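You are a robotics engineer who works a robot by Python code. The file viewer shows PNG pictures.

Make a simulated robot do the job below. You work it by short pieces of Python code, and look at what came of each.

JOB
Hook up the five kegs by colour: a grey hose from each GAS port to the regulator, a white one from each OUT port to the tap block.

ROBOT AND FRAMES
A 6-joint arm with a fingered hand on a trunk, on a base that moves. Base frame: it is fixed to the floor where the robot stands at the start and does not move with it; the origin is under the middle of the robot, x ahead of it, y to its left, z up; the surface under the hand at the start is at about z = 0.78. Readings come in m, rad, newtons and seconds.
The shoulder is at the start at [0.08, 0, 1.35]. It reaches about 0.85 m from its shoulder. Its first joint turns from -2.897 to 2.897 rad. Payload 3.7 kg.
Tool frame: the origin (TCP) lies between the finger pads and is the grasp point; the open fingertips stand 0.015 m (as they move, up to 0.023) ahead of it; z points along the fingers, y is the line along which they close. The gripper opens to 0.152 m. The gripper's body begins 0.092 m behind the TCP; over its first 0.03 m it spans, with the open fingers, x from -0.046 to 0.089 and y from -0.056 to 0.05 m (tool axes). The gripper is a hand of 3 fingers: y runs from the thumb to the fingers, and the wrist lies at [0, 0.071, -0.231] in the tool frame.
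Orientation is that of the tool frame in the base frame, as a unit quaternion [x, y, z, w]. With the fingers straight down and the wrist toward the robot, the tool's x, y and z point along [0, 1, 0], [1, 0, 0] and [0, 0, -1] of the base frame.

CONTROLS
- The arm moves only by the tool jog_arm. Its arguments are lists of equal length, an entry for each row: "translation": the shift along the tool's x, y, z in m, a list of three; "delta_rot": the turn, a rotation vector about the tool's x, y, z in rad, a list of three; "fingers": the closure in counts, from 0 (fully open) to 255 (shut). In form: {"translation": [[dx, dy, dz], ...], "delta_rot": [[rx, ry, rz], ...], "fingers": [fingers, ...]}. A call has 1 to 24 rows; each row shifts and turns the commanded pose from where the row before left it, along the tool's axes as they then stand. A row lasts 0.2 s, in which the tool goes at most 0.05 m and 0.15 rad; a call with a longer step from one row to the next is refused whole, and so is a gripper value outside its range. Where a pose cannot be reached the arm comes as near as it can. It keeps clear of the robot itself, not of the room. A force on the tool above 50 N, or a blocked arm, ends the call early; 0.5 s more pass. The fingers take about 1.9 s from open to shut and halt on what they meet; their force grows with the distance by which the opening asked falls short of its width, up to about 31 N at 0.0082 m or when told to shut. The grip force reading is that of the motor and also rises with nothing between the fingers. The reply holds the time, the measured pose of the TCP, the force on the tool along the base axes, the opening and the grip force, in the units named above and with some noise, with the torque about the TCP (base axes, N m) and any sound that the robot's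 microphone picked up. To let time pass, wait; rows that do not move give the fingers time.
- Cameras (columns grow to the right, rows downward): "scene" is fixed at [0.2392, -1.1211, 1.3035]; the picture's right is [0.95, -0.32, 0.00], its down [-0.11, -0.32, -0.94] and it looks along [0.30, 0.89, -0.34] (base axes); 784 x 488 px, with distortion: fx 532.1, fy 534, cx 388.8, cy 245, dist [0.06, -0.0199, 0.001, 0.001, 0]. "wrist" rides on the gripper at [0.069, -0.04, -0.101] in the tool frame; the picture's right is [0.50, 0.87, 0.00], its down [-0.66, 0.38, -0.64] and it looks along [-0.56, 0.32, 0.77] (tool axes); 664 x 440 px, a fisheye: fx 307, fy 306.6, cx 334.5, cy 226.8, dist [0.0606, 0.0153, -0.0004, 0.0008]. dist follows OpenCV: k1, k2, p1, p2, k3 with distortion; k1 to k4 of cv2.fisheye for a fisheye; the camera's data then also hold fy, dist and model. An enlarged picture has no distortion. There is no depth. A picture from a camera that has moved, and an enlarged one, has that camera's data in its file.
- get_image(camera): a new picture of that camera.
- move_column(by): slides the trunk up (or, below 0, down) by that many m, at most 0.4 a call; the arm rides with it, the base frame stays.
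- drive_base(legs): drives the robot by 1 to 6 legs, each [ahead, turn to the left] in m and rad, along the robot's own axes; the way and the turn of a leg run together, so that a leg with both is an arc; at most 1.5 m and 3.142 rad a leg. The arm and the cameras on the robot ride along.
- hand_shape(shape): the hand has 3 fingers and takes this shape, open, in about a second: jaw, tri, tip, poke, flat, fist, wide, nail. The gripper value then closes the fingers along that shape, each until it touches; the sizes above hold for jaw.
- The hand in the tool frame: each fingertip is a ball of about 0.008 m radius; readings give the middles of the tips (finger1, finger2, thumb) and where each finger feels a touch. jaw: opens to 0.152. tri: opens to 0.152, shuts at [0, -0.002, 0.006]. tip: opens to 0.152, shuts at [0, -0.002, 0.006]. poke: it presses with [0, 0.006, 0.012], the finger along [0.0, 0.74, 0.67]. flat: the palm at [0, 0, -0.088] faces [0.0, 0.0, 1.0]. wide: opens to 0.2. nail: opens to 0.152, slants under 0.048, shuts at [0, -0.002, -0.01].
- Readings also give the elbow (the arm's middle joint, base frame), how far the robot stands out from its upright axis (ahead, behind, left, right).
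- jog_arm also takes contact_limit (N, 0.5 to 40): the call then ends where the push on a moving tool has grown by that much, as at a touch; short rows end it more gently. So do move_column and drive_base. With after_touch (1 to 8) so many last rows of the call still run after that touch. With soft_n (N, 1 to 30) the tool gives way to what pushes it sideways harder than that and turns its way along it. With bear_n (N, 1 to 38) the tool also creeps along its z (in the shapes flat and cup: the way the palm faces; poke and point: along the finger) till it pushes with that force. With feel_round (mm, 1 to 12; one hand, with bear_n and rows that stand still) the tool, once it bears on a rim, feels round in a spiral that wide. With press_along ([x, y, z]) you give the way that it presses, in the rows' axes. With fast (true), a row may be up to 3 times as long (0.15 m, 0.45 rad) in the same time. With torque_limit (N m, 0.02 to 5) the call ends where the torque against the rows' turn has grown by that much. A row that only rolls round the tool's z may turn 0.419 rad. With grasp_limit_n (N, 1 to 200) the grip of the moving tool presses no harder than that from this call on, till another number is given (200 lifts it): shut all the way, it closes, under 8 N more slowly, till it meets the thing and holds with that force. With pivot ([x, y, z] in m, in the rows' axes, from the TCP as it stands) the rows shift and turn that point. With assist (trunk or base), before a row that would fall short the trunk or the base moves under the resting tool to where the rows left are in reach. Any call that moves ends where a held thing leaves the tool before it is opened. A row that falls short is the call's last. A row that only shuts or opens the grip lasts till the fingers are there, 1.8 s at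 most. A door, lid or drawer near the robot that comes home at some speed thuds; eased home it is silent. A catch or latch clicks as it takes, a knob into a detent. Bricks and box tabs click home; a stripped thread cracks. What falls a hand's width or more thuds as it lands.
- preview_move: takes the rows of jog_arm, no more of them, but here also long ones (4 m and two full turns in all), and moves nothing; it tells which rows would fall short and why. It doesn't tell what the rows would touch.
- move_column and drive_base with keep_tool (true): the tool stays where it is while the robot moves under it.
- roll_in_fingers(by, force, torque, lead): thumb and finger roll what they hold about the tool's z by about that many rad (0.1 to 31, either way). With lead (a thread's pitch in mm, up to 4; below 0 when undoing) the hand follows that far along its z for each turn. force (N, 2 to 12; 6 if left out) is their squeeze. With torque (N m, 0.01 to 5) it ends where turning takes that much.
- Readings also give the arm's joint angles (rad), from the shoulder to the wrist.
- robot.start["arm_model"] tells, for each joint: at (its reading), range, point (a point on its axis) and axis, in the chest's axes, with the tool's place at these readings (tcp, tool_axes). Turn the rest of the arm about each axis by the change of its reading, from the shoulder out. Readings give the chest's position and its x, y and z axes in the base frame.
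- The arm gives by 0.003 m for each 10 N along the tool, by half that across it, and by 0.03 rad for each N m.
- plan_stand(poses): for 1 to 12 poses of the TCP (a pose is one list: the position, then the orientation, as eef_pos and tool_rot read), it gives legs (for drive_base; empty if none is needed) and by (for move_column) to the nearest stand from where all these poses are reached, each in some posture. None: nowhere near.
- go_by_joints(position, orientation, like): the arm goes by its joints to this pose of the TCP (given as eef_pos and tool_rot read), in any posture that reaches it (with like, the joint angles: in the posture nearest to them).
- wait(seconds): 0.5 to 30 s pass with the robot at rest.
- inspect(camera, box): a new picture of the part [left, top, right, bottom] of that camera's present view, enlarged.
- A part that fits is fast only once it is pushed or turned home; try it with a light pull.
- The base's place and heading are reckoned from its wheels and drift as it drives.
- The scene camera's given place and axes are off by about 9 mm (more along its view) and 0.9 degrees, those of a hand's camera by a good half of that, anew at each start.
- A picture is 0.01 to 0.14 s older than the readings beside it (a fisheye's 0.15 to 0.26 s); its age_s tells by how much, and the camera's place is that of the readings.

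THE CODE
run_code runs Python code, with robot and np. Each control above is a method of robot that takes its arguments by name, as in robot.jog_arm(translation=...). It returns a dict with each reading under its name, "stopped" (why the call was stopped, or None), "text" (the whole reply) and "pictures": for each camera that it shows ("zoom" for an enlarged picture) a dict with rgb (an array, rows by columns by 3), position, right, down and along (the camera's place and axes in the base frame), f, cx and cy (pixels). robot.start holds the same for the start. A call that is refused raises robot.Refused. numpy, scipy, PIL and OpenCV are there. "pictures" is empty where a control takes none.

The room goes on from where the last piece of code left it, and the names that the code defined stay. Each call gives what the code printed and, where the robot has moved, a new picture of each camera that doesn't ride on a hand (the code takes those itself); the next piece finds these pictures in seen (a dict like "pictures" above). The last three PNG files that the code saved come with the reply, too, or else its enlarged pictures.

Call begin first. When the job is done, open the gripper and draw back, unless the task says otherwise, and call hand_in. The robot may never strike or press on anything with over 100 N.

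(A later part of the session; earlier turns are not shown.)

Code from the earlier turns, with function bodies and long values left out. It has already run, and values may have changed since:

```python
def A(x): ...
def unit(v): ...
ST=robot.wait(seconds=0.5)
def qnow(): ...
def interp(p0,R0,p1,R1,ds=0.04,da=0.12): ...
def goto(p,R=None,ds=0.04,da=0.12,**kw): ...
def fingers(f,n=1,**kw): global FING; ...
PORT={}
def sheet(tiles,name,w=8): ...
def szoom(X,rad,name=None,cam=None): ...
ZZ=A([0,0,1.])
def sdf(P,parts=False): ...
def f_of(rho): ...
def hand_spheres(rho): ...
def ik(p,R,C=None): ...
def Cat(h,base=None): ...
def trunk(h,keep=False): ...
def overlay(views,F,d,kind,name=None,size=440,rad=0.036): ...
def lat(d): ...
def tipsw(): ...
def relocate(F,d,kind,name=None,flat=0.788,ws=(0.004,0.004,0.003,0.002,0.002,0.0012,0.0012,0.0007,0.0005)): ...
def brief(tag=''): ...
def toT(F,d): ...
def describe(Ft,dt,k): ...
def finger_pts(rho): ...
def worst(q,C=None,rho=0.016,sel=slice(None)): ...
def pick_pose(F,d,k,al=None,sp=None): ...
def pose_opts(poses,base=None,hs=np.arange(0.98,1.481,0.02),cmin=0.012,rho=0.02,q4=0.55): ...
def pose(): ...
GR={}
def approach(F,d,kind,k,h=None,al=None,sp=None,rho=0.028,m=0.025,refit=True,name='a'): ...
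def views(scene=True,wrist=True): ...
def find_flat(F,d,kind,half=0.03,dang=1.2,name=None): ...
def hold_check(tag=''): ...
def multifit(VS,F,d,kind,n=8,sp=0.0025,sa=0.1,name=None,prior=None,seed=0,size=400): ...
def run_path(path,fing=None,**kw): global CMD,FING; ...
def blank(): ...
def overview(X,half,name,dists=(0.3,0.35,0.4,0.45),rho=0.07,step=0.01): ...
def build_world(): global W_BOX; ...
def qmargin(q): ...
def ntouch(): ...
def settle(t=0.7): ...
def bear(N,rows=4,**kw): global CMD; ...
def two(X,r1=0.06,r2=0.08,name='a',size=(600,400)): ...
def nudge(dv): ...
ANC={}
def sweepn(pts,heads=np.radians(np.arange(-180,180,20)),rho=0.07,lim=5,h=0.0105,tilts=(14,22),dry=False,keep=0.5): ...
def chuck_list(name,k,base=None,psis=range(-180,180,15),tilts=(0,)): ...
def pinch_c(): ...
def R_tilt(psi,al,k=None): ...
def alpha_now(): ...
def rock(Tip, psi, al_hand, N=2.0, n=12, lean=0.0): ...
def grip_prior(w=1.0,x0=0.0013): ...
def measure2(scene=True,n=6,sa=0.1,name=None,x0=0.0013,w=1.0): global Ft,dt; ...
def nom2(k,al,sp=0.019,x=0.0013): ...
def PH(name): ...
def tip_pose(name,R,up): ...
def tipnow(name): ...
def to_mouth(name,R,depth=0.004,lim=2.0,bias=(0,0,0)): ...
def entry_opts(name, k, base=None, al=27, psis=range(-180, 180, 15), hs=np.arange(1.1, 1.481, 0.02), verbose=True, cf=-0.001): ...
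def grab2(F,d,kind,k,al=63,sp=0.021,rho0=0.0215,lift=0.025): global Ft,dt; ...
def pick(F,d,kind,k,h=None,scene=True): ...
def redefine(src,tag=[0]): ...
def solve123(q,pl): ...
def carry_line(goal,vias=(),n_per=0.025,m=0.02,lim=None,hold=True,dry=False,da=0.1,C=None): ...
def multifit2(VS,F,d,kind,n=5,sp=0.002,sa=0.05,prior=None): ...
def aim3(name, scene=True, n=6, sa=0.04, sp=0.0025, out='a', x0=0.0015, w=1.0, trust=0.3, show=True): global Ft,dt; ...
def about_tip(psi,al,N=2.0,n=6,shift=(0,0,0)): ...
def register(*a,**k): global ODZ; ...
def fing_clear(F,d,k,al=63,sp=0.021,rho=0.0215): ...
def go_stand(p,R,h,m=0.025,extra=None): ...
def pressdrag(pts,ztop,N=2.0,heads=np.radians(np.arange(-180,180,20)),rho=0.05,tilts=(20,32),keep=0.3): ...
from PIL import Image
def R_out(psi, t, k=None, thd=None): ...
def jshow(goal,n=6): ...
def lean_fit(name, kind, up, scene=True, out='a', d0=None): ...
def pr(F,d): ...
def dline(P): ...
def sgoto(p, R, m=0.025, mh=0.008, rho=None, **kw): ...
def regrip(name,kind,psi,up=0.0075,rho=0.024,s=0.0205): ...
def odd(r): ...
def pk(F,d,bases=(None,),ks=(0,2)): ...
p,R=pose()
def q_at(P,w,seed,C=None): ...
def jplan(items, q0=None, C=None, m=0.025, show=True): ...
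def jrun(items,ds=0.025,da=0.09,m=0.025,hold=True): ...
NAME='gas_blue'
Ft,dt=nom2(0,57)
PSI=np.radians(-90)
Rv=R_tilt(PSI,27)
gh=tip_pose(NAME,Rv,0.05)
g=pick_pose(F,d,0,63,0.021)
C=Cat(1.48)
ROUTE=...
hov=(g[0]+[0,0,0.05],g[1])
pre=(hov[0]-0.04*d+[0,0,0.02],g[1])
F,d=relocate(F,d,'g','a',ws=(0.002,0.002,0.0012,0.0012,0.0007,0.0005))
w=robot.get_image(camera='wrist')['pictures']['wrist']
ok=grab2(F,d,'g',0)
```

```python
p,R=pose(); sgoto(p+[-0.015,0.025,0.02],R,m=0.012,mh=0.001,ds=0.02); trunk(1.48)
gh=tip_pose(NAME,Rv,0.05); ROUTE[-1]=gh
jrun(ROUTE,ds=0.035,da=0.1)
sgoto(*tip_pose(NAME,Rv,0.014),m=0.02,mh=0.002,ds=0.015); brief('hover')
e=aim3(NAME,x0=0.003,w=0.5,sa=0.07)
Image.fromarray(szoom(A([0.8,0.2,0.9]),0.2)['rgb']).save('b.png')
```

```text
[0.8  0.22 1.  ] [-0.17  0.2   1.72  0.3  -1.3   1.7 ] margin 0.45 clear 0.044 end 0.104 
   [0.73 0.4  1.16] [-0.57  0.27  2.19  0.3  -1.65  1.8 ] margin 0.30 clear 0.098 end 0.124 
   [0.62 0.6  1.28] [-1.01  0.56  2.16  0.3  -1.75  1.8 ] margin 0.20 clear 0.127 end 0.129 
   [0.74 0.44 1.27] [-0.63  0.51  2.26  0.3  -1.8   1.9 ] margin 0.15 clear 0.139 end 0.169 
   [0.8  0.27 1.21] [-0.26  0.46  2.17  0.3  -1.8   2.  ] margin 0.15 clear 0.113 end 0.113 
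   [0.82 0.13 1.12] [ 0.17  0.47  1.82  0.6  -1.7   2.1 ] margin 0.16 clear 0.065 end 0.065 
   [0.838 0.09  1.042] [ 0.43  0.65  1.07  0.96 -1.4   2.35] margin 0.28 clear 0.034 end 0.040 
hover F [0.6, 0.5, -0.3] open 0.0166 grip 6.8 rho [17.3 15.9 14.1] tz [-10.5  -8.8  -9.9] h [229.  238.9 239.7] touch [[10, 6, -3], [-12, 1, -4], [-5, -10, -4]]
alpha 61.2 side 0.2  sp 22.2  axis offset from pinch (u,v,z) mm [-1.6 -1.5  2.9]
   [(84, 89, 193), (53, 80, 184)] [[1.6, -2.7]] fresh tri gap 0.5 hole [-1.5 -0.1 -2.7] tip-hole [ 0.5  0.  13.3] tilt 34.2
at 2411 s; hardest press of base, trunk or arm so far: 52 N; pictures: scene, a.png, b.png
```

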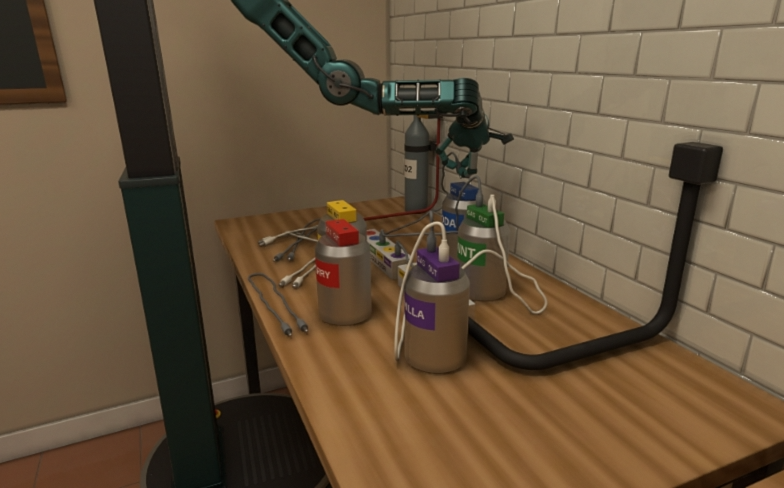

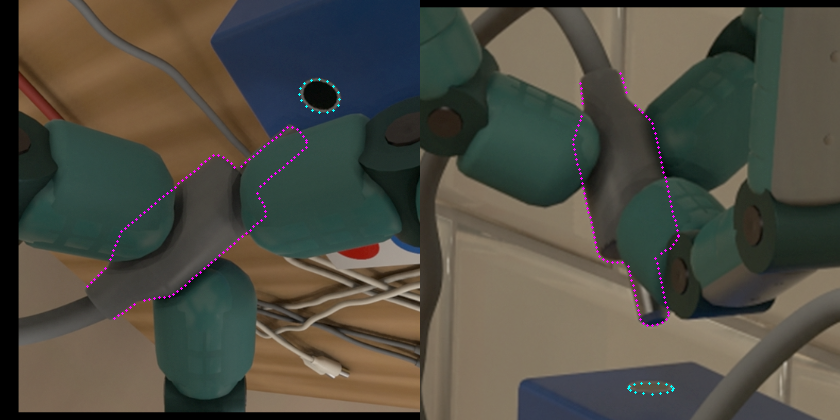

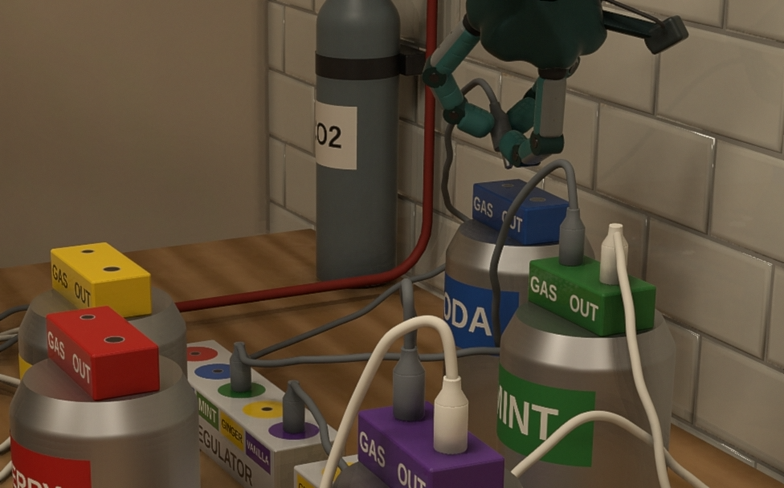

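```python
to_mouth(NAME,Rv)
def rock_up(name,kind,t1=22,t2=28.5,scene=True,gl=6):
    global Ft,dt
    fingers(255,1,grasp_limit_n=gl); bear(2,4); e=tipnow(name); print('bear',e.round(1)); brief()
    Tip=PH(name)+[0,0,max(e[2]/1000,-0.003)]
    d_,Ct,s=rock(Tip,PSI,t1,N=2.5,lean=1.0); Ft,dt=Ct+s*d_,d_; settle(0.5); brief('rocked'); print(tipnow(name).round(1))
    F,d=lean_fit(name,kind,0.012,scene=scene); Ft,dt=toT(F,d); describe(Ft,dt,GR['k']); return F,d
e=tipnow(NAME)
v,s=two(PORT[NAME]+[0,0,0.012],0.035,0.035,name='b')
if e[2]<-1.8: F,d=rock_up(NAME,'g')
```

```text
above [-1.3 -0.4  4. ]
STOP: stopped in row 8: the force on the tool changed by as much as was asked; the commanded pos
mouth [-2.4 -0.7 -2.4]
 F [-0.01, -0.11, -0.14] open 0.0166 grip 7.9 rho [17.  15.9 15.2] tz [-10.3  -8.8 -10.5] h [213.  223.1 224.2] touch [[10, 6, -4], [-12, 0, -4], [-6, -10, -4]]
bear [-1.3 -0.3 -3.1]
 F [0.27, 0.06, 0.41] open 0.0173 grip 3.9 rho [17.3 15.9 16.4] tz [-10.7  -8.8 -10.8] h [212.6 222.4 224. ] touch [[10, 6, -6], [-11, 1, -4], [-5, -11, -5]]
end q [ 0.44  0.66  0.92  0.91 -1.31  2.19] 0.54
None {}
rocked F [0.46, 0.71, 0.76] open 0.0171 grip 4.1 rho [17.6 15.9 15.7] tz [-11.3  -8.8 -11. ] h [209.8 217.  219.2] touch [[10, 6, -5], [-12, 1, -3], [-5, -11, -4]]
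[ -0.   -0.2 -15.2]
lean fit: face [-1.2 -1.1 14.1] d [ 0.104  0.078 -0.991] tilt 7.5 depth 1.3 [(18, 35, 176), (29, 42, 181)]
alpha 17.5 side -5.9  sp 11.2  axis offset from pinch (u,v,z) mm [-0.3  1.5  0.3]
at 2423 s; hardest press of base, trunk or arm so far: 52 N; pictures: scene, b.png, a.png
```

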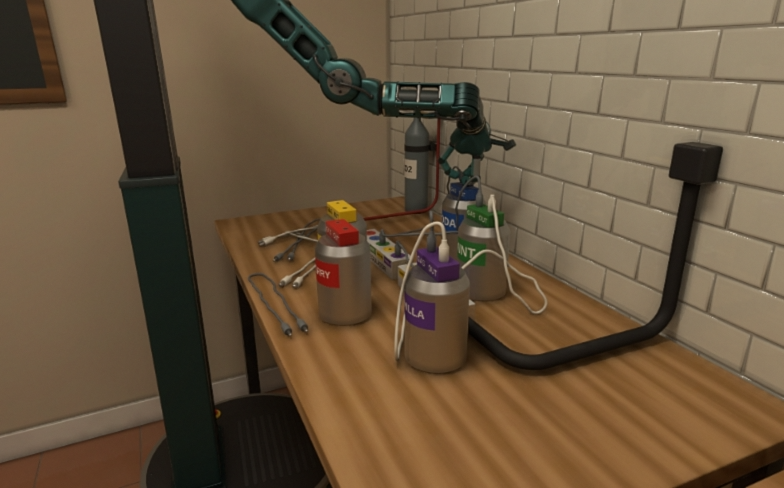

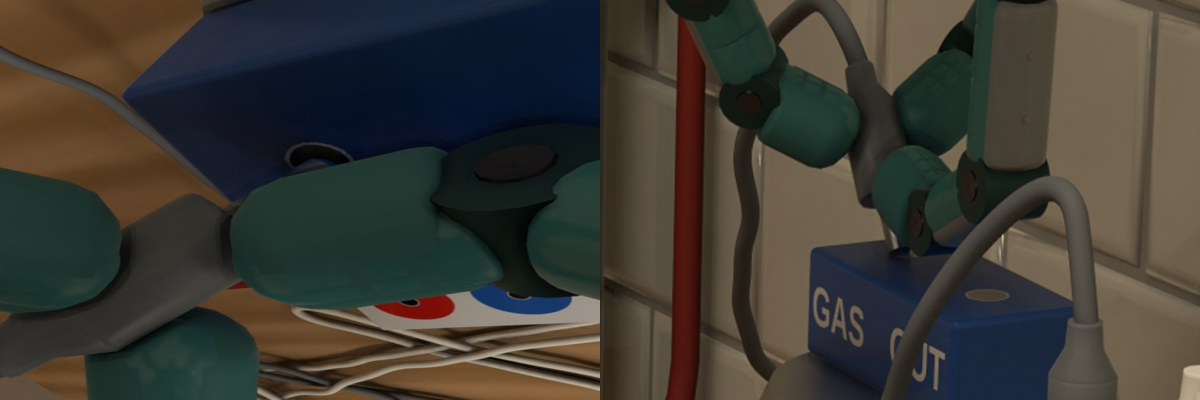

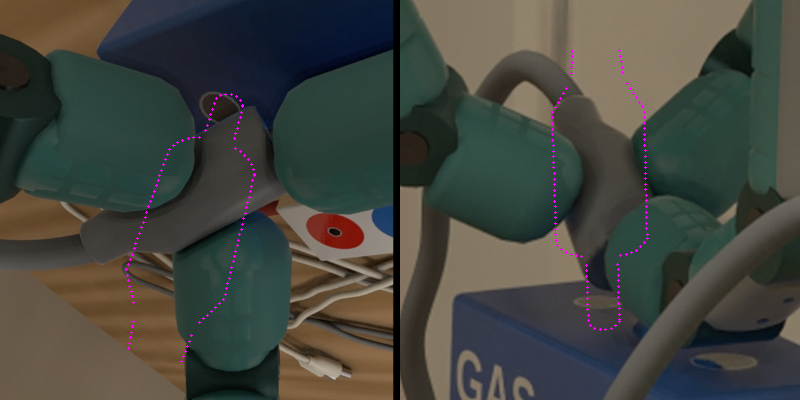

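```python
fingers(255,1,grasp_limit_n=11); nudge([0,0.008,0.012]); settle(0.5); brief()
Ft,dt=nom2(0,66,0.021,0.004); VS=measure2(x0=0.004,w=0.25,sa=0.08,name='a',n=8)
print(np.round(finger_pts(0.017)[0][0],4),[ (np.round(A(a)*1000,1).tolist(),b) for a,b in finger_pts(0.017)]); print(W_BOX[0].round(3),W_BOX[1].round(2),W_BOX[2].round(3))
```

```text
F [-0.16, -0.09, -0.3] open 0.0151 grip 8.0 rho [16.6 16.3 15.4] tz [-10.2 -10.7 -10.2] h [220.8 230.3 230. ] touch [[8, 6, -6], [-12, 2, -7], [-5, -10, -4]]
  fit 116 tip [17.1 13.4  2.9] [0.7813 0.5508 0.2935] [(67, 70, 191), (51, 59, 159)] [[1.0, -0.4]]
  fit 116 tip [17.  13.4  3. ] [0.7777 0.5532 0.2985] [(66, 70, 191), (52, 60, 159)] [[1.1, -0.2]]
alpha 72.9 side 5.0  sp 16.4  axis offset from pinch (u,v,z) mm [-1.2 -0.3  3.9]
[ 0.017 -0.01 ] [([17.0, -10.0], 0.008), ([27.5, -13.2], 0.009), ([38.0, -16.4], 0.01), ([48.4, -31.2], 0.011), ([58.7, -45.9], 0.013), ([52.2, -61.9], 0.013), ([45.6, -78.0], 0.013)]
[[ 0.64  -0.037  0.755]
 [ 1.463  0.145  1.   ]
 [-0.121  1.214  1.   ]
 [ 0.635  0.098  0.8  ]
 [ 0.662 -0.172  0.8  ]
 [ 0.471 -0.153  0.95 ]
 [ 0.84   0.052  0.95 ]
 [ 0.788 -0.149  0.95 ]
 [ 0.504 -0.014  0.95 ]
 [ 0.581 -0.368  0.95 ]
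 [ 0.985 -0.44   1.17 ]] [0.1  0.1  0.1  0.1  0.1  0.1  0.03 0.1  0.1  0.01 0.1 ] [[0.34  0.71  0.025]
 [0.5   3.    2.   ]
 [3.    0.5   2.   ]
 [0.028 0.121 0.031]
 [0.028 0.121 0.031]
 [0.02  0.042 0.026]
 [0.02  0.042 0.026]
 [0.02  0.042 0.026]
 [0.02  0.042 0.026]
 [0.02  0.042 0.026]
 [0.045 0.045 0.06 ]]
at 2427 s; hardest press of base, trunk or arm so far: 52 N; pictures: scene, a.png
```

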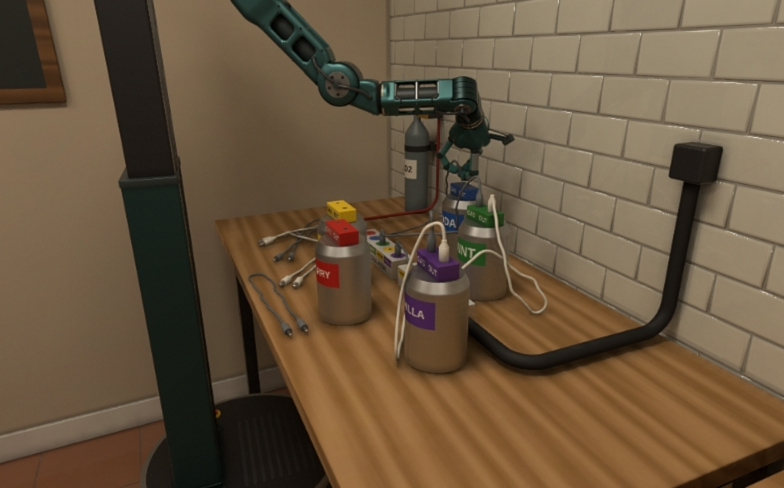

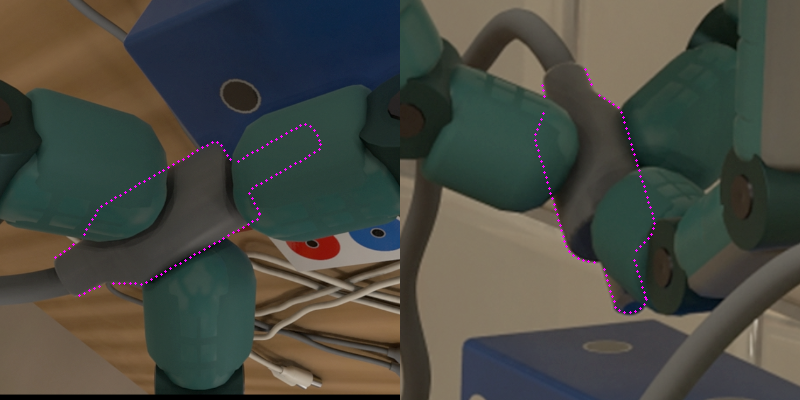

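```python
def block_end(col,sign):
    a,b=PH('gas_'+col),PH('out_'+col); a=PORT['gas_'+col]+ANC.get(('gas_'+col,'w'),np.zeros(3)); b=PORT['out_'+col]+(a-PORT['gas_'+col]); e=unit((b-a)*[1,1,0])*sign; return (a+b)/2+0.042*e,e
def pivot_pose(E,e,R,L,th,r=0.0045):
    # pinch-axis point for plug pitch th with its tail station L behind the pinch resting on the edge E
    Ct,s=pinch_c(); X=E+L*(np.cos(th)*e-np.sin(th)*ZZ)+r*(np.sin(th)*e+np.cos(th)*ZZ); return X-R@Ct,R
E,e=block_end('blue',1); hd=np.degrees(np.arctan2(e[1],e[0])); Rp=R_out(hd,10); Ct,s=pinch_c(); L=0.0315-s; th0=np.arcsin(-(Rp@dt)[2]); print(E,hd,s,L,np.degrees(th0))
H=hand_spheres(0.016)
for th in (th0,np.radians(45)):
    g=pivot_pose(E,e,Rp,L,th); q=ik(*g); print(q.round(2),round(qmargin(q),2),worst(q,None,0.016),np.round((sdf(g[0]+H[:21,:3]@Rp.T)-H[:21,3]).reshape(3,7).min(1)*1000,1))
g=pivot_pose(E,e,Rp,L,th0); p,R=pose(); sgoto(p+[0,0,0.02],R); sgoto(g[0]+[0,0,0.035],Rp,ds=0.015,da=0.08); sgoto(g[0]+[0,0,0.006],Rp,mh=0.002,ds=0.008); settle(0.5)
v,s_=two(E+[0,0,0.005],0.04,0.04,name='b'); VS=measure2(x0=0.004,w=0.25,sa=0.05,name='a',n=4)
```

```text
[0.8394 0.0095 0.9727] -88.17824992336595 0.01639806248320982 0.01510193751679018 7.108367767894294
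[ 0.37  0.61  1.03  0.42 -1.17  2.11] 0.65 (15, 6, 0.0028) [32.2  3.3  2.7]
[ 0.37  0.61  0.99  0.43 -1.14  2.09] 0.61 (15, 6, -0.0003) [29.8  0.4 -0.4]
  fit 95 tip [19.9 14.3  3.8] [0.7868 0.521  0.331 ] [(55, 56, 193), (44, 46, 124)] [[1.5, -0.1]]
  fit 91 tip [19.9 14.3  3.8] [0.7873 0.5203 0.331 ] [(53, 54, 191), (42, 44, 122)] [[1.5, -0.1]]
alpha 70.6 side 3.3  sp 18.8  axis offset from pinch (u,v,z) mm [-1.2 -0.2  3.4]
at 2433 s; hardest press of base, trunk or arm so far: 52 N; pictures: scene, b.png, a.png
```

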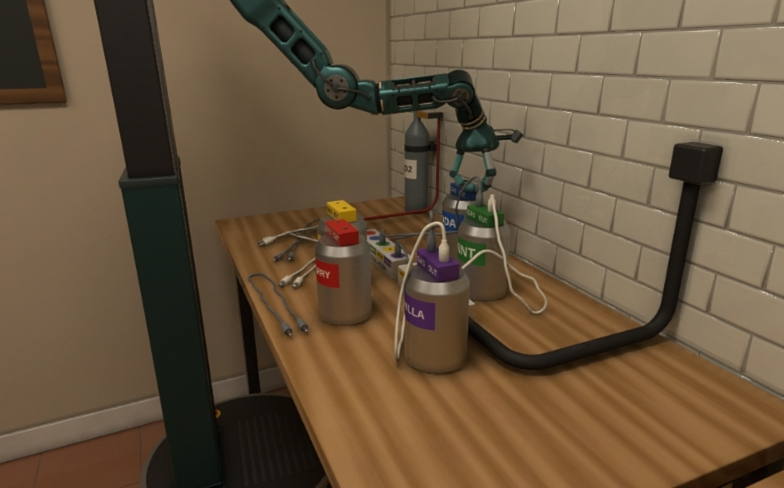

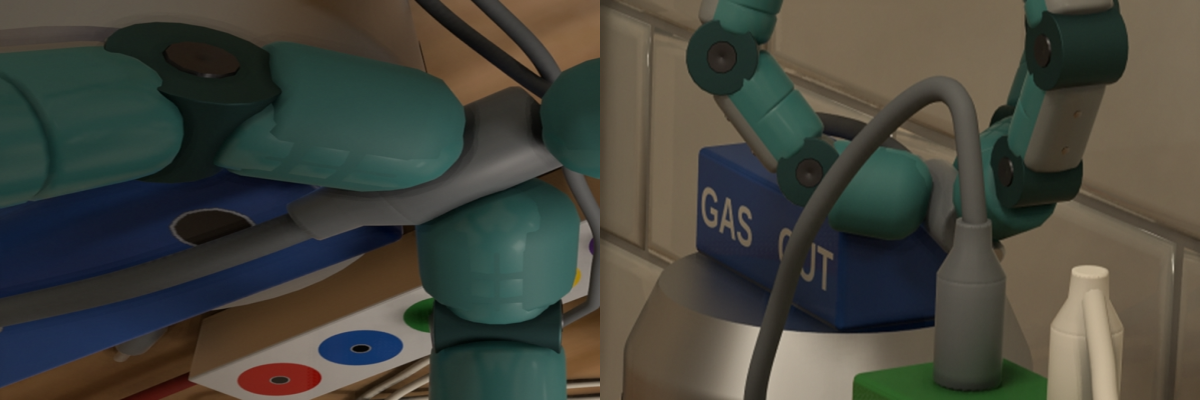

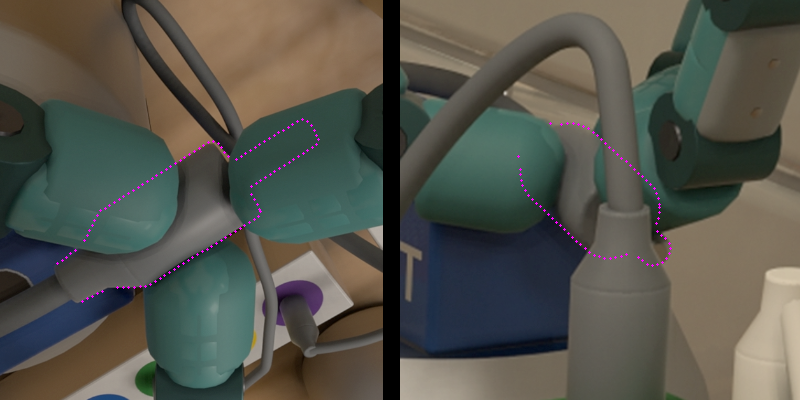

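```python
L=0.0145; fingers(255,1,grasp_limit_n=9)
g=pivot_pose(E,e,Rp,L,np.radians(9)); run_path(interp(*pose(),g[0]+[0,0,0.001],Rp,0.002),contact_limit=3); brief('near')
for th in (20,32,44):
    g=pivot_pose(E,e,Rp,L,np.radians(th)); r=run_path(interp(*pose(),*g,0.0008),contact_limit=6); settle(0.5); brief('th%d'%th)
    if r['stopped']: break
v,s_=two(E+[0,-0.015,0.0],0.04,0.04,name='b')
```

```text
near F [-0.1, -0.1, 0.3] open 0.0158 grip 6.3 rho [15.9 15.1 12.8] tz [-11.  -10.5 -12.1] h [203.6 199.1 200.8] touch [[7, 6, -6], [-11, 2, -5], [-4, -8, -9]]
th20 F [0.67, -1.8, 0.74] open 0.015 grip 9.1 rho [11.2 14.  14.2] tz [-13.2 -10.8 -11.1] h [202.6 197.  197.3] touch [None, [-11, 1, -5], [-4, -11, -8]]
th32 F [-0.28, -2.44, 2.04] open 0.0137 grip 9.1 rho [ 8.8 14.  14.2] tz [-13.1 -10.8 -11.1] h [197.7 192.7 193.1] touch [None, [-11, 1, -6], [-3, -11, -6]]
th44 F [0.49, -4.02, 1.75] open 0.0137 grip 8.5 rho [ 8.8 14.  13.9] tz [-13.1 -10.8 -11. ] h [195.  190.  190.4] touch [None, [-12, 2, -7], [-4, -11, -10]]
at 2442 s; hardest press of base, trunk or arm so far: 52 N; pictures: scene, b.png
```

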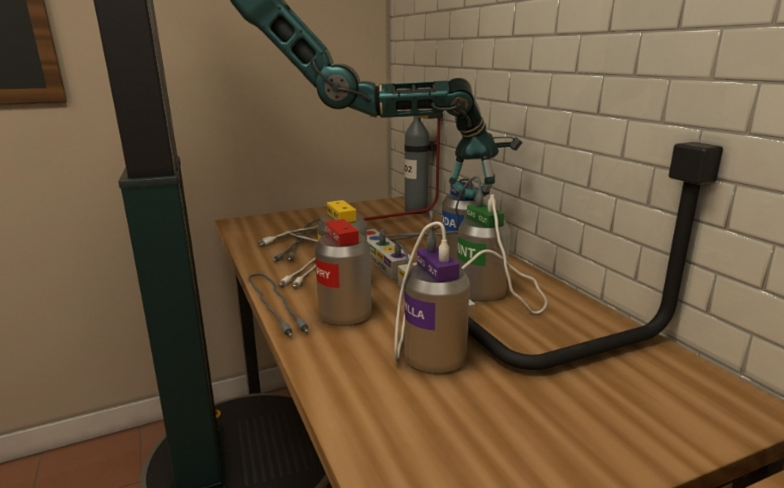

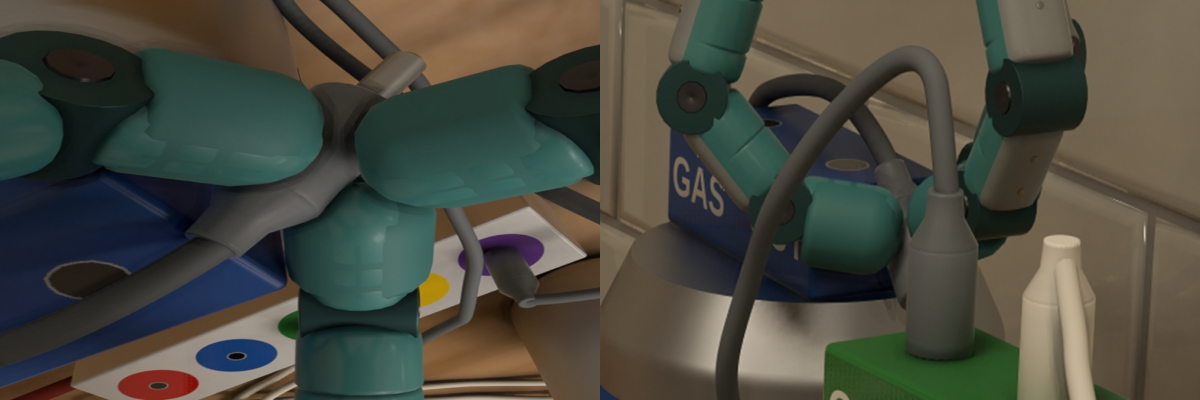

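```python
fingers(255,1,grasp_limit_n=12); p,R=pose(); run_path(interp(p,R,p+[0,-0.003,0.05],R,0.004)); settle(0.5); brief('lifted')
Ft,dt=nom2(0,42,0.018,0.003); VS=measure2(x0=0.003,w=0.25,sa=0.1,name='a',n=8)
```

```text
lifted F [-0.16, -0.16, -0.11] open 0.0116 grip 8.4 rho [ 8.9 13.9 13.6] tz [-14.4 -10.1  -9.8] h [245.1 238.  238. ] touch [[2, 1, -7], [-12, 2, -4], [-4, -9, -5]]
  fit 84 tip [ 6.3  6.8 18.7] [0.4894 0.4346 0.756 ] [(38, 53, 182), (46, 61, 163)] [[-0.4, 0.1]]
  fit 79 tip [13.6  7.6 15.2] [0.5801 0.409  0.7044] [(40, 57, 187), (41, 58, 159)] [[0.6, -0.8]]
alpha 40.3 side 7.6  sp 16.8  axis offset from pinch (u,v,z) mm [-4.7 -1.5  4.3]
at 2447 s; hardest press of base, trunk or arm so far: 52 N; pictures: scene, a.png
```

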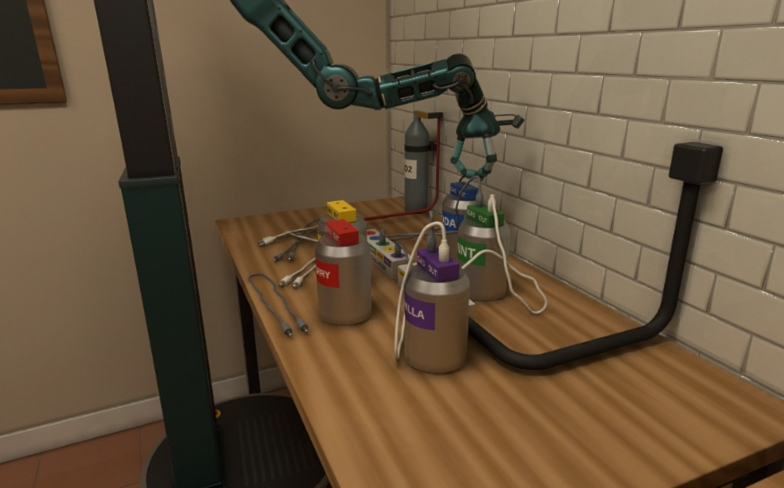

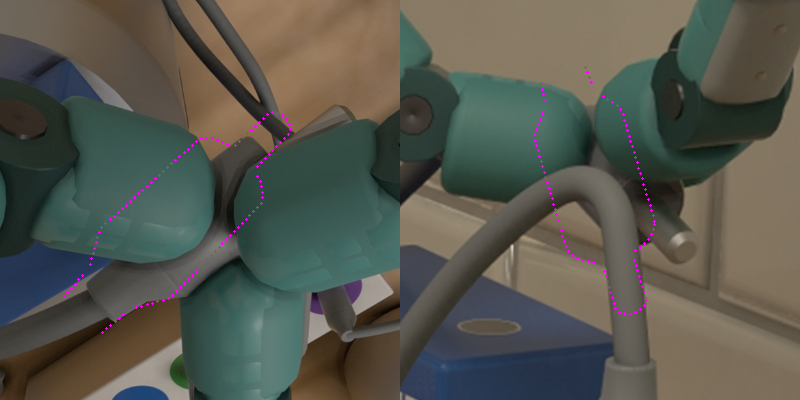

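```python
VS=views(scene=True); res=[]
p,R=pose(); t=A(ST['fingertips']); pin=t[1:].mean(0)
for al,sp,x in [(60,0.02,0.007),(68,0.02,0.007),(55,0.022,0.006),(65,0.023,0.005)]:
    F0,d0=nom2(0,al,sp,x); F1,d1=multifit(VS,F0,d0,'g',n=3,sa=0.05,prior=grip_prior(0.1,0.006)); describe(F1,d1,0); res.append((F1,d1))
sheet(sum([overlay(VS,a,b,'g',size=300) for a,b in res],[]),'a.png',4)
```

```text
fit 65 tip [16.5 12.8 10.7] [0.7482 0.4915 0.4457] [(47, 57, 193), (30, 46, 131)] [[0.7, 2.3]]
  fit 58 tip [18.5 10.4 14.9] [0.7386 0.4171 0.5296] [(28, 50, 193), (31, 49, 143)] [[-0.2, 0.6]]
alpha 63.5 side 3.0  sp 18.6  axis offset from pinch (u,v,z) mm [-2.8  1.1  5.4]
  fit 116 tip [18.3 13.   7.1] [0.7788 0.4977 0.3819] [(69, 71, 193), (54, 61, 124)] [[1.9, -0.2]]
  fit 111 tip [18.3 12.9  7.1] [0.7783 0.4979 0.3825] [(66, 72, 193), (52, 60, 126)] [[1.9, -0.2]]
alpha 67.5 side 2.4  sp 18.3  axis offset from pinch (u,v,z) mm [-1.8  0.6  4.2]
  fit 77 tip [15.1 10.  15.7] [0.5565 0.458  0.6933] [(45, 55, 184), (33, 55, 154)] [[0.3, 0.6]]
  fit 60 tip [18.8 10.7 14.7] [0.7563 0.4097 0.51  ] [(29, 47, 193), (35, 53, 144)] [[-1.3, -0.3]]
alpha 45.7 side 6.8  sp 20.2  axis offset from pinch (u,v,z) mm [-0.3 -3.2  0.8]
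  fit 112 tip [18.4 12.9  7.1] [0.7791 0.4974 0.3814] [(69, 72, 193), (50, 60, 125)] [[1.9, -0.2]]
  fit 65 tip [20.3 10.4 10.9] [0.7513 0.4413 0.4907] [(35, 51, 192), (33, 49, 140)] [[0.6, 1.0]]
alpha 67.6 side 2.4  sp 18.3  axis offset from pinch (u,v,z) mm [-1.7  0.6  4.1]
at 2450 s; hardest press of base, trunk or arm so far: 52 N; pictures: scene, a.png
```

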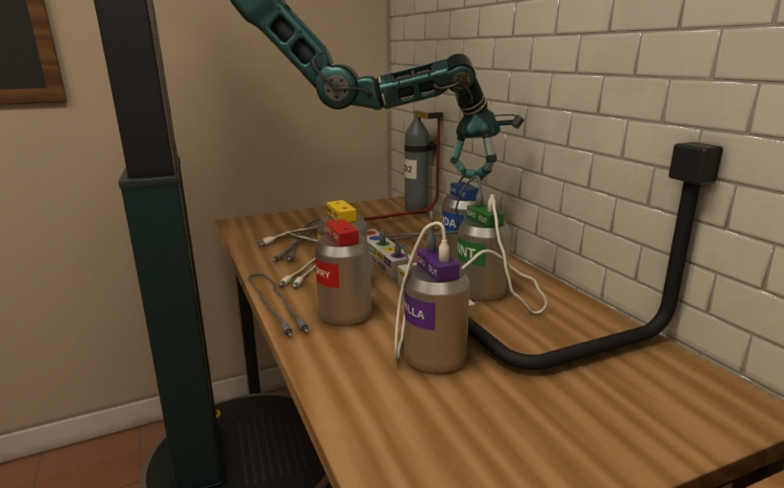

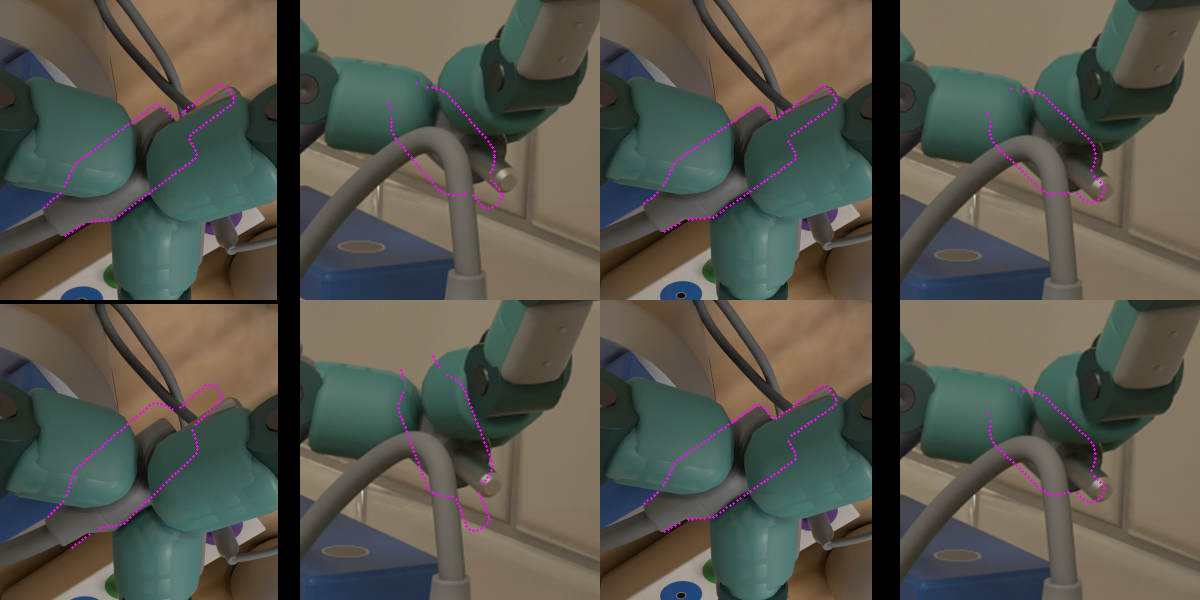

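```python
Ft,dt=res[1]; print([(np.round(A(a)*1000,1).tolist(),b) for a,b in finger_pts(0.009)])
PSI=np.radians(-100); Rv=R_tilt(PSI,36); gh=tip_pose(NAME,Rv,0.04); q=ik(*gh); print(q.round(2),qmargin(q))
sgoto(*gh,ds=0.015,da=0.08); hold_check()
goto(*tip_pose(NAME,Rv,0.012),ds=0.01); brief('hover')
e=aim3(NAME,x0=0.0045,w=0.2,sa=0.05,trust=0.5)
```

```text
[([9.0, -10.0], 0.008), ([19.5, -13.2], 0.009), ([30.0, -16.4], 0.01), ([41.6, -30.2], 0.011), ([53.2, -44.0], 0.013), ([48.5, -60.7], 0.013), ([43.7, -77.3], 0.013)]
[ 0.48  0.59  1.05  1.08 -1.27  2.4 ] 0.5387833269537121
STOP: stopped in row 9: the held thing left the tool; the commanded pose is now the measured one
goto err [0.0015 0.0382 0.0073] [ 0.31   -0.0196 -0.0766]
Traceback (most recent call last):
  File "code365", line 3, in <module>
    sgoto(*gh,ds=0.015,da=0.08); hold_check()
    ~~~~~^^^^^^^^^^^^^^^^^^^^^^
  File "code319", line 7, in sgoto
    r=goto(A(p),R,**kw); assert not r['stopped'],r['stopped']; return r
                                ^^^^^^^^^^^^^^^^
AssertionError: stopped in row 9: the held thing left the tool; the commanded pose is now the measured one
at 2452 s; hardest press of base, trunk or arm so far: 52 N; pictures: scene
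```

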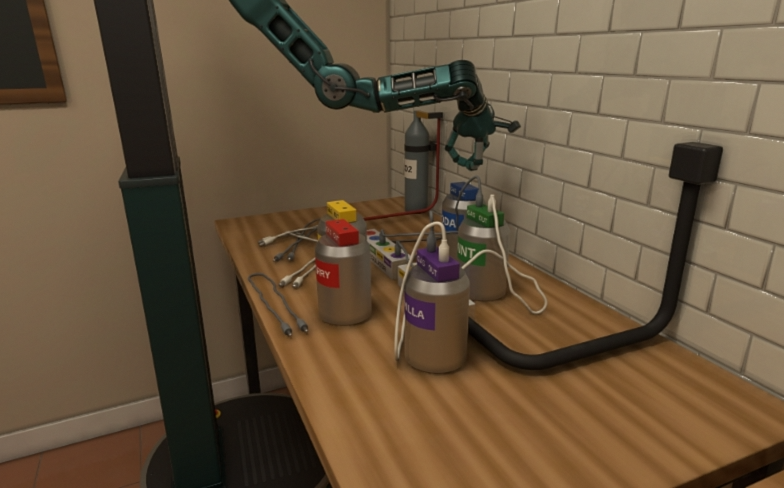

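```python
print(odd(ST)); settle(1); print(odd(ST))
p,R=pose(); sgoto(p+[0,0,0.05],R)
overview((0.80,0.14),0.24,'a',dists=(0.4,0.45,0.5),step=0.02)
```

```text
{'heard': 'thud', 'stopped in row 9': 'the held thing left the tool; the commanded pose is now the measured one'}
{}
at 2458 s; hardest press of base, trunk or arm so far: 52 N; pictures: scene, a.png
```

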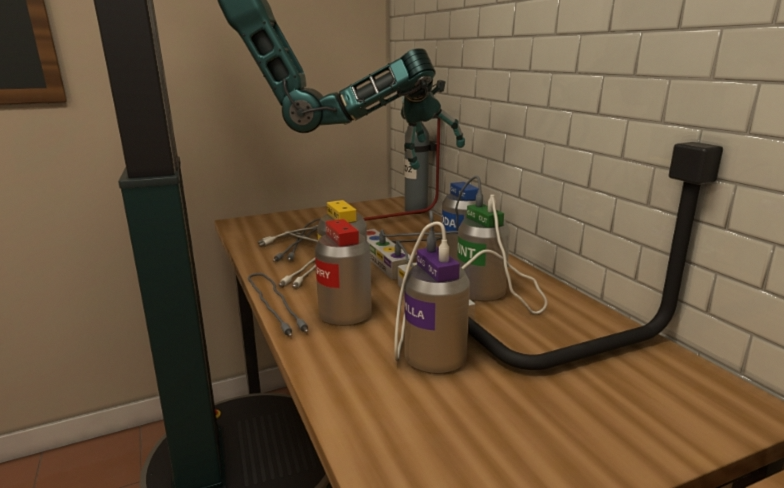

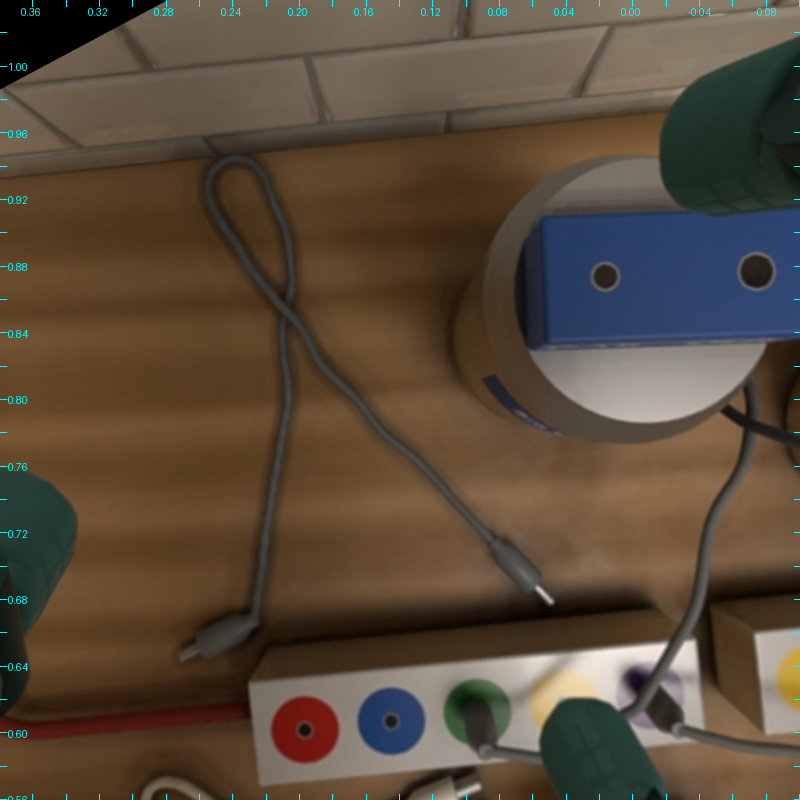

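```python
def scan(xs,ys,hds,ks=(0,2),base=None,cf=0.004):
    H=hand_spheres(0.0215)
    for x in xs:
        for y in ys:
            row=[]
            for hd in hds:
                F=A([x,y,0.788]); d=A([np.cos(np.radians(hd)),np.sin(np.radians(hd)),0])
                for k in ks:
                    g=pick_pose(F,d,k,63,0.021); D=(sdf(g[0]+H[:,:3]@g[1].T,True)[:,1:].min(1)-H[:,3])
                    if D[:21].min()<cf: continue
                    o=pose_opts([g,(g[0]+[0,0,0.05],g[1])],base,np.arange(1.12,1.481,0.04))
                    if o: row.append('%d/k%d(%d)'%(hd,k,D[:21].min()*1000))
            print(x,y,' '.join(row))
scan((0.70,0.715,0.73),(0.04,0.07,0.10),(-140,-130,-120,-110,-100))
scan((0.66,0.68,0.70),(0.29,0.32),(-170,-150,60,75,90,165,180))
blank()
```

```text
0.7 0.04 
0.7 0.07 
0.7 0.1 
0.715 0.04 
0.715 0.07 
0.715 0.1 
0.73 0.04 
0.73 0.07 
0.73 0.1 
0.66 0.29 -170/k0(14) -150/k0(16) 180/k0(14)
0.66 0.32 -170/k0(7) 180/k0(16)
0.68 0.29 -170/k0(32) -150/k0(23) 180/k0(32)
0.68 0.32 -170/k0(9)
0.7 0.29 -170/k0(38) -150/k0(24) 180/k0(48)
0.7 0.32 -170/k0(10) 90/k2(13)
at 2458 s; hardest press of base, trunk or arm so far: 52 N; pictures: a.png
```

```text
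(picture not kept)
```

```python
sweepn([(0.692,0.200),(0.692,0.25),(0.698,0.285)])
settle(0.5); overview((0.72,0.26),0.12,'a',dists=(0.25,0.3,0.35))
```

```text
sweep 0.57 1.48 1 -180 14
in F [-1.0, -0.2, -0.7] open 0.1218 grip 0.1 rho [69.6 70.7 70.4] tz [6.7 6.4 6.6] h [34.6  9.2 34.5] touch []
swept F [0.4, -0.7, -0.3] open 0.1217 grip 0.1 rho [69.6 70.7 70.4] tz [6.7 6.4 6.6] h [34.   8.9 34.8] touch []
at 2473 s; hardest press of base, trunk or arm so far: 52 N; pictures: scene, a.png
```

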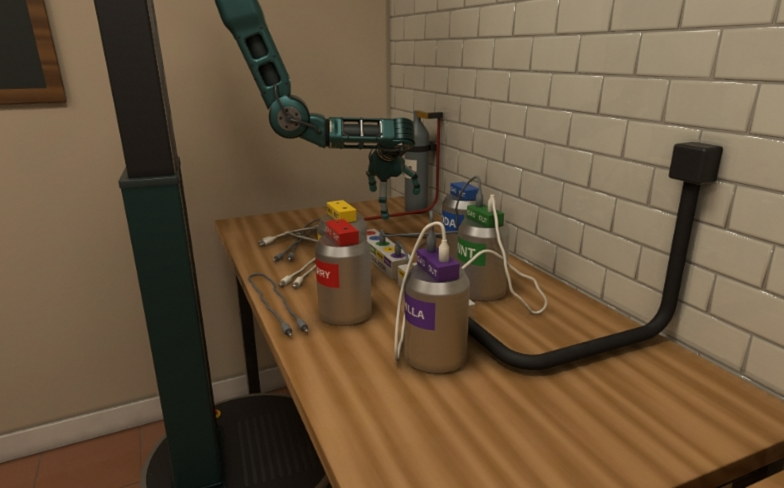

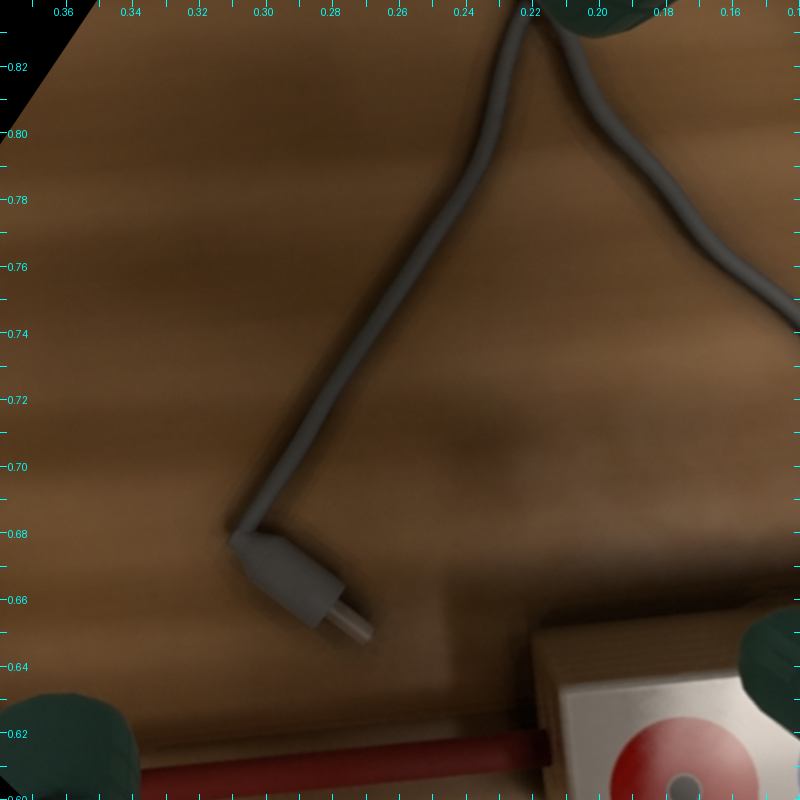

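```python
T=A([0.679,0.309,0.788])
for hd in (-150,-160,-170,180):
    d=A([np.cos(np.radians(hd)),np.sin(np.radians(hd)),0]); pk(T+0.0365*d,d,(None,(0.17,0.153,0.017)),(0,))
pts=[T[:2]+r*A([np.cos(a),np.sin(a)]) for r,a in zip(np.linspace(0.043,0.037,7),np.radians(np.linspace(-100,-146,7)))]
sweepn(pts); settle(0.5); overview((0.68,0.29),0.08,'a',dists=(0.22,0.26,0.3))
```

```text
[0.647 0.291] -150 None k 0 (0.566, 1.38, 0.27, 0.063) (1.32, 1.4) fing 0.007 [-0.54, 0.46, 0.93, -0.59, -1.5, -2.13]
[0.647 0.291] -150 (0.17, 0.153, 0.017) k 0 (0.53, 1.32, 0.23, 0.063) (1.24, 1.34) fing 0.007 [-0.47, 0.67, 0.78, -0.59, -1.51, -2.22]
[0.645 0.297] -160 None k 0 (0.502, 1.38, 0.2, 0.055) (1.34, 1.4) fing 0.006 [-0.52, 0.5, 0.85, -0.56, -1.56, -1.98]
[0.645 0.297] -160 (0.17, 0.153, 0.017) k 0 (0.442, 1.3, 0.14, 0.055) (1.28, 1.32) fing 0.006 [-0.45, 0.7, 0.8, -0.58, -1.64, -2.12]
[0.643 0.303] -170 None k 0 (0.439, 1.38, 0.14, 0.05) (1.36, 1.38) fing 0.005 [-0.5, 0.55, 0.78, -0.53, -1.6, -1.84]
[0.643 0.303] -170 (0.17, 0.153, 0.017) k 0 (0.385, 1.3, 0.09, 0.05) (1.3, 1.3) fing 0.005 [-0.43, 0.75, 0.69, -0.55, -1.68, -1.96]
[0.643 0.309] 180 None k 0 (0.362, 1.38, 0.08, 0.046) (1.38, 1.38) fing 0.005 [-0.47, 0.58, 0.71, -0.48, -1.65, -1.7]
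[0.643 0.309] 180 (0.17, 0.153, 0.017) k 0 none
sweep 0.57 1.48 0 -160 14
in F [-0.8, -0.3, 0.1] open 0.1217 grip 0.1 rho [69.6 70.7 70.4] tz [6.7 6.4 6.6] h [ 9.7 35.8 35.3] touch []
swept F [0.1, 0.5, -0.4] open 0.1217 grip 0.0 rho [69.6 70.7 70.4] tz [6.7 6.4 6.6] h [10.7 35.8 36.3] touch []
at 2492 s; hardest press of base, trunk or arm so far: 52 N; pictures: scene, a.png
```

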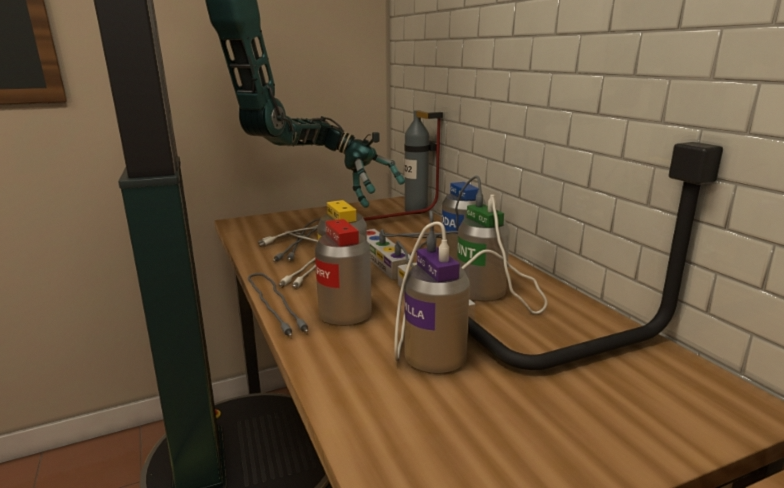

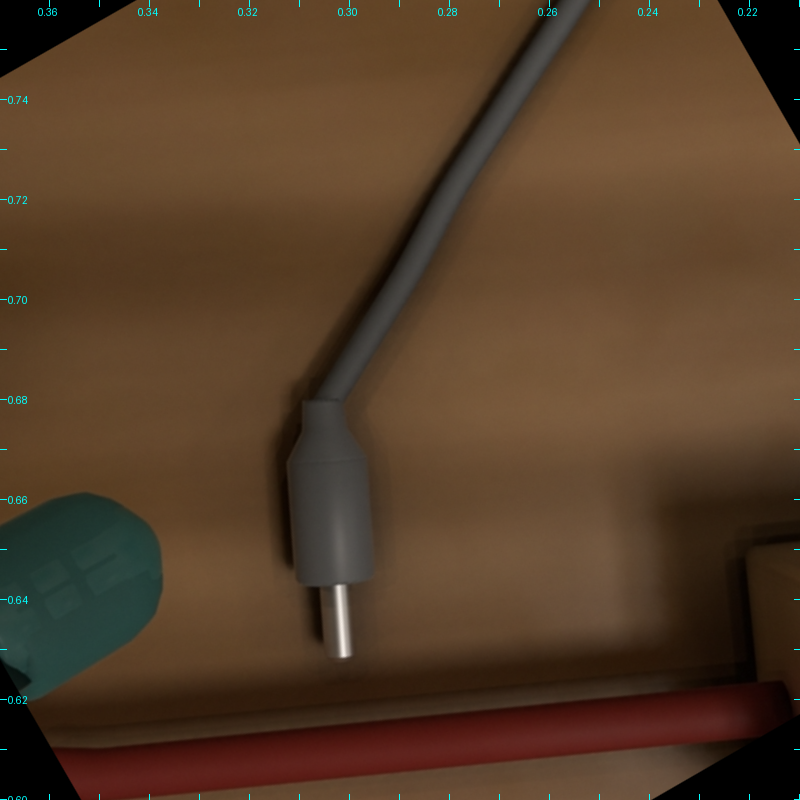

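```python
def grab2(F,d,kind,k,al=63,sp=0.021,rho0=0.0215,lift=0.025,N=4):
    global Ft,dt
    g=pick_pose(F,d,k,al,sp); fingers(f_of(rho0),1,grasp_limit_n=5)
    goto(g[0]+[0,0,0.016],g[1],ds=0.012); settle(0.5)
    run_path(interp(*pose(),g[0]+[0,0,-0.0055],g[1],0.0012),contact_limit=3.5); settle(0.5); brief('down')
    hs=np.sort(tipsw()[:,2]-0.78)
    if hs[1]>0.0102 and ST['mean force'][2]<2.5: bear(3,3); brief('bear'); hs=np.sort(tipsw()[:,2]-0.78)
    e=pose()[0]-g[0]; print('   off along %.1f lat %.1f z %.1f'%(e@d*1000,e@lat(d)*1000,e[2]*1000))
    GR.update(F=F,d=d,kind=kind,k=k,al=al,g=g)
    if hs[1]>0.0115: print('too high, not closing'); return False
    fingers(f_of(0.0192),1,grasp_limit_n=5); bear(N,4); brief('near')
    fingers(255,1,grasp_limit_n=6); settle(0.5); brief('shut')
    if ntouch()<2: print('nothing held'); return False
    r=run_path(interp(*pose(),pose()[0]+[0,0,lift],g[1],0.003)); fingers(255,2,grasp_limit_n=11); settle(0.7); brief('lift')
    Ft,dt=nom2(k,57)
    return ntouch()==3
F,d=find_flat(A([0.643,0.3025,0.788]),unit(A([-1,-0.07,0])),'g',half=0.012,dang=0.3); pk(F,d,ks=(0,))
entry_opts('gas_blue',0,psis=[150,165,-180,-165,-150]); chuck_list('gas_blue',0,psis=[150,165,-180,-165,-150])
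F,d=approach(F,d,'g',0,h=1.38,al=63,sp=0.021,name=None,m=0.02,rho=0.024)
ok=grab2(F,d,'g',0); print(ok)
if ok: measure2(scene=False,sa=0.05,name='a')
else: two(F,0.04,0.05)
```

```text
found 0.77 [0.6439 0.3033 0.788 ] [-0.9984 -0.0567  0.    ] [(181, 193, 195)]
[0.644 0.303] -177 None k 0 (0.385, 1.38, 0.1, 0.047) (1.36, 1.38) fing 0.005 [-0.47, 0.57, 0.74, -0.5, -1.63, -1.75]
   0 (0.6, 150, 1.48, 0.002, 0.009, [-0.06, 0.45, 1.21, -0.98, -1.41, -1.3], (1.28, 1.48))
   0 (0.6, 165, 1.48, 0.003, 0.01, [-0.01, 0.36, 1.37, -0.87, -1.2, -1.54], (1.22, 1.48))
   0 (0.6, -180, 1.48, 0.003, 0.01, [0.06, 0.3, 1.46, -0.68, -0.99, -1.83], (1.18, 1.48))
   0 (0.6, -165, 1.48, 0.003, 0.01, [0.15, 0.27, 1.5, -0.37, -0.83, -2.22], (1.18, 1.48))
   0 (0.535, -150, 1.48, 0.002, 0.009, [0.24, 0.28, 1.49, 0.03, -0.76, -2.7], (1.16, 1.48))
   chuck (0.49, 150, 0, 1.48, 0.19, 0.065, 0.011) [0.03, 0.74, 0.86, -0.7, -1.58, -1.6]
   chuck (0.6, 165, 0, 1.48, 0.34, 0.079, 0.011) [0.04, 0.66, 1.02, -0.67, -1.47, -1.85]
   chuck (0.6, -180, 0, 1.48, 0.45, 0.079, 0.011) [0.05, 0.59, 1.14, -0.59, -1.35, -2.11]
   chuck (0.6, -165, 0, 1.48, 0.48, 0.079, 0.011) [0.08, 0.54, 1.23, -0.47, -1.24, -2.39]
   chuck (0.51, -150, 0, 1.48, 0.21, 0.079, 0.011) [0.11, 0.51, 1.29, -0.29, -1.16, -2.68]
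trunk 1.38 [(0.385, 1.38, 0.1, 0.047)]
plug [0.6432 0.3026 0.788 ] [-0.9992 -0.0394  0.    ] [(121, 123, 198)] moved [-0.0006 -0.0006  0.    ]
STOP: stopped in row 19: the force on the tool changed by as much as was asked; the commanded po
down F [0.07, -0.19, 1.21] open 0.0267 grip 0.1 rho [22.5 22.1 20.3] tz [ -9.4 -10.   -9.7] h [24.2  9.6  9.7] touch [None, [-25, 8, -3], None]
   off along 0.5 lat 1.7 z -1.1
near F [-0.88, 0.02, 3.21] open 0.0229 grip 0.0 rho [20.1 18.5 19.2] tz [ -9.9 -10.2 -10.5] h [21.2  8.3  8.2] touch [None, [-21, 7, -4], [-5, -21, -3]]
shut F [-1.37, 0.22, 3.43] open 0.0174 grip 5.8 rho [17.3 16.  16. ] tz [-11.8 -10.5 -11.1] h [21.6  8.8  9.5] touch [[10, 6, -5], [-12, 1, -10], [-3, -10, -11]]
lift F [-0.3, -0.28, -0.02] open 0.017 grip 7.7 rho [15.9 16.2 16. ] tz [-10.2 -10.9 -11.1] h [43.9 33.5 33.9] touch [[9, 6, -3], [-10, 3, -10], [-3, -9, -11]]
True
  fit 70 tip [19.9  9.9 10. ] [0.7448 0.419  0.5193] [(70, 76, 194)] []
  fit 67 tip [19.9  9.9 10. ] [0.7438 0.4193 0.5205] [(67, 74, 192)] []
alpha 58.7 side -0.5  sp 21.4  axis offset from pinch (u,v,z) mm [-1.1 -1.   1.8]
at 2514 s; hardest press of base, trunk or arm so far: 52 N; pictures: scene, a.png
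```

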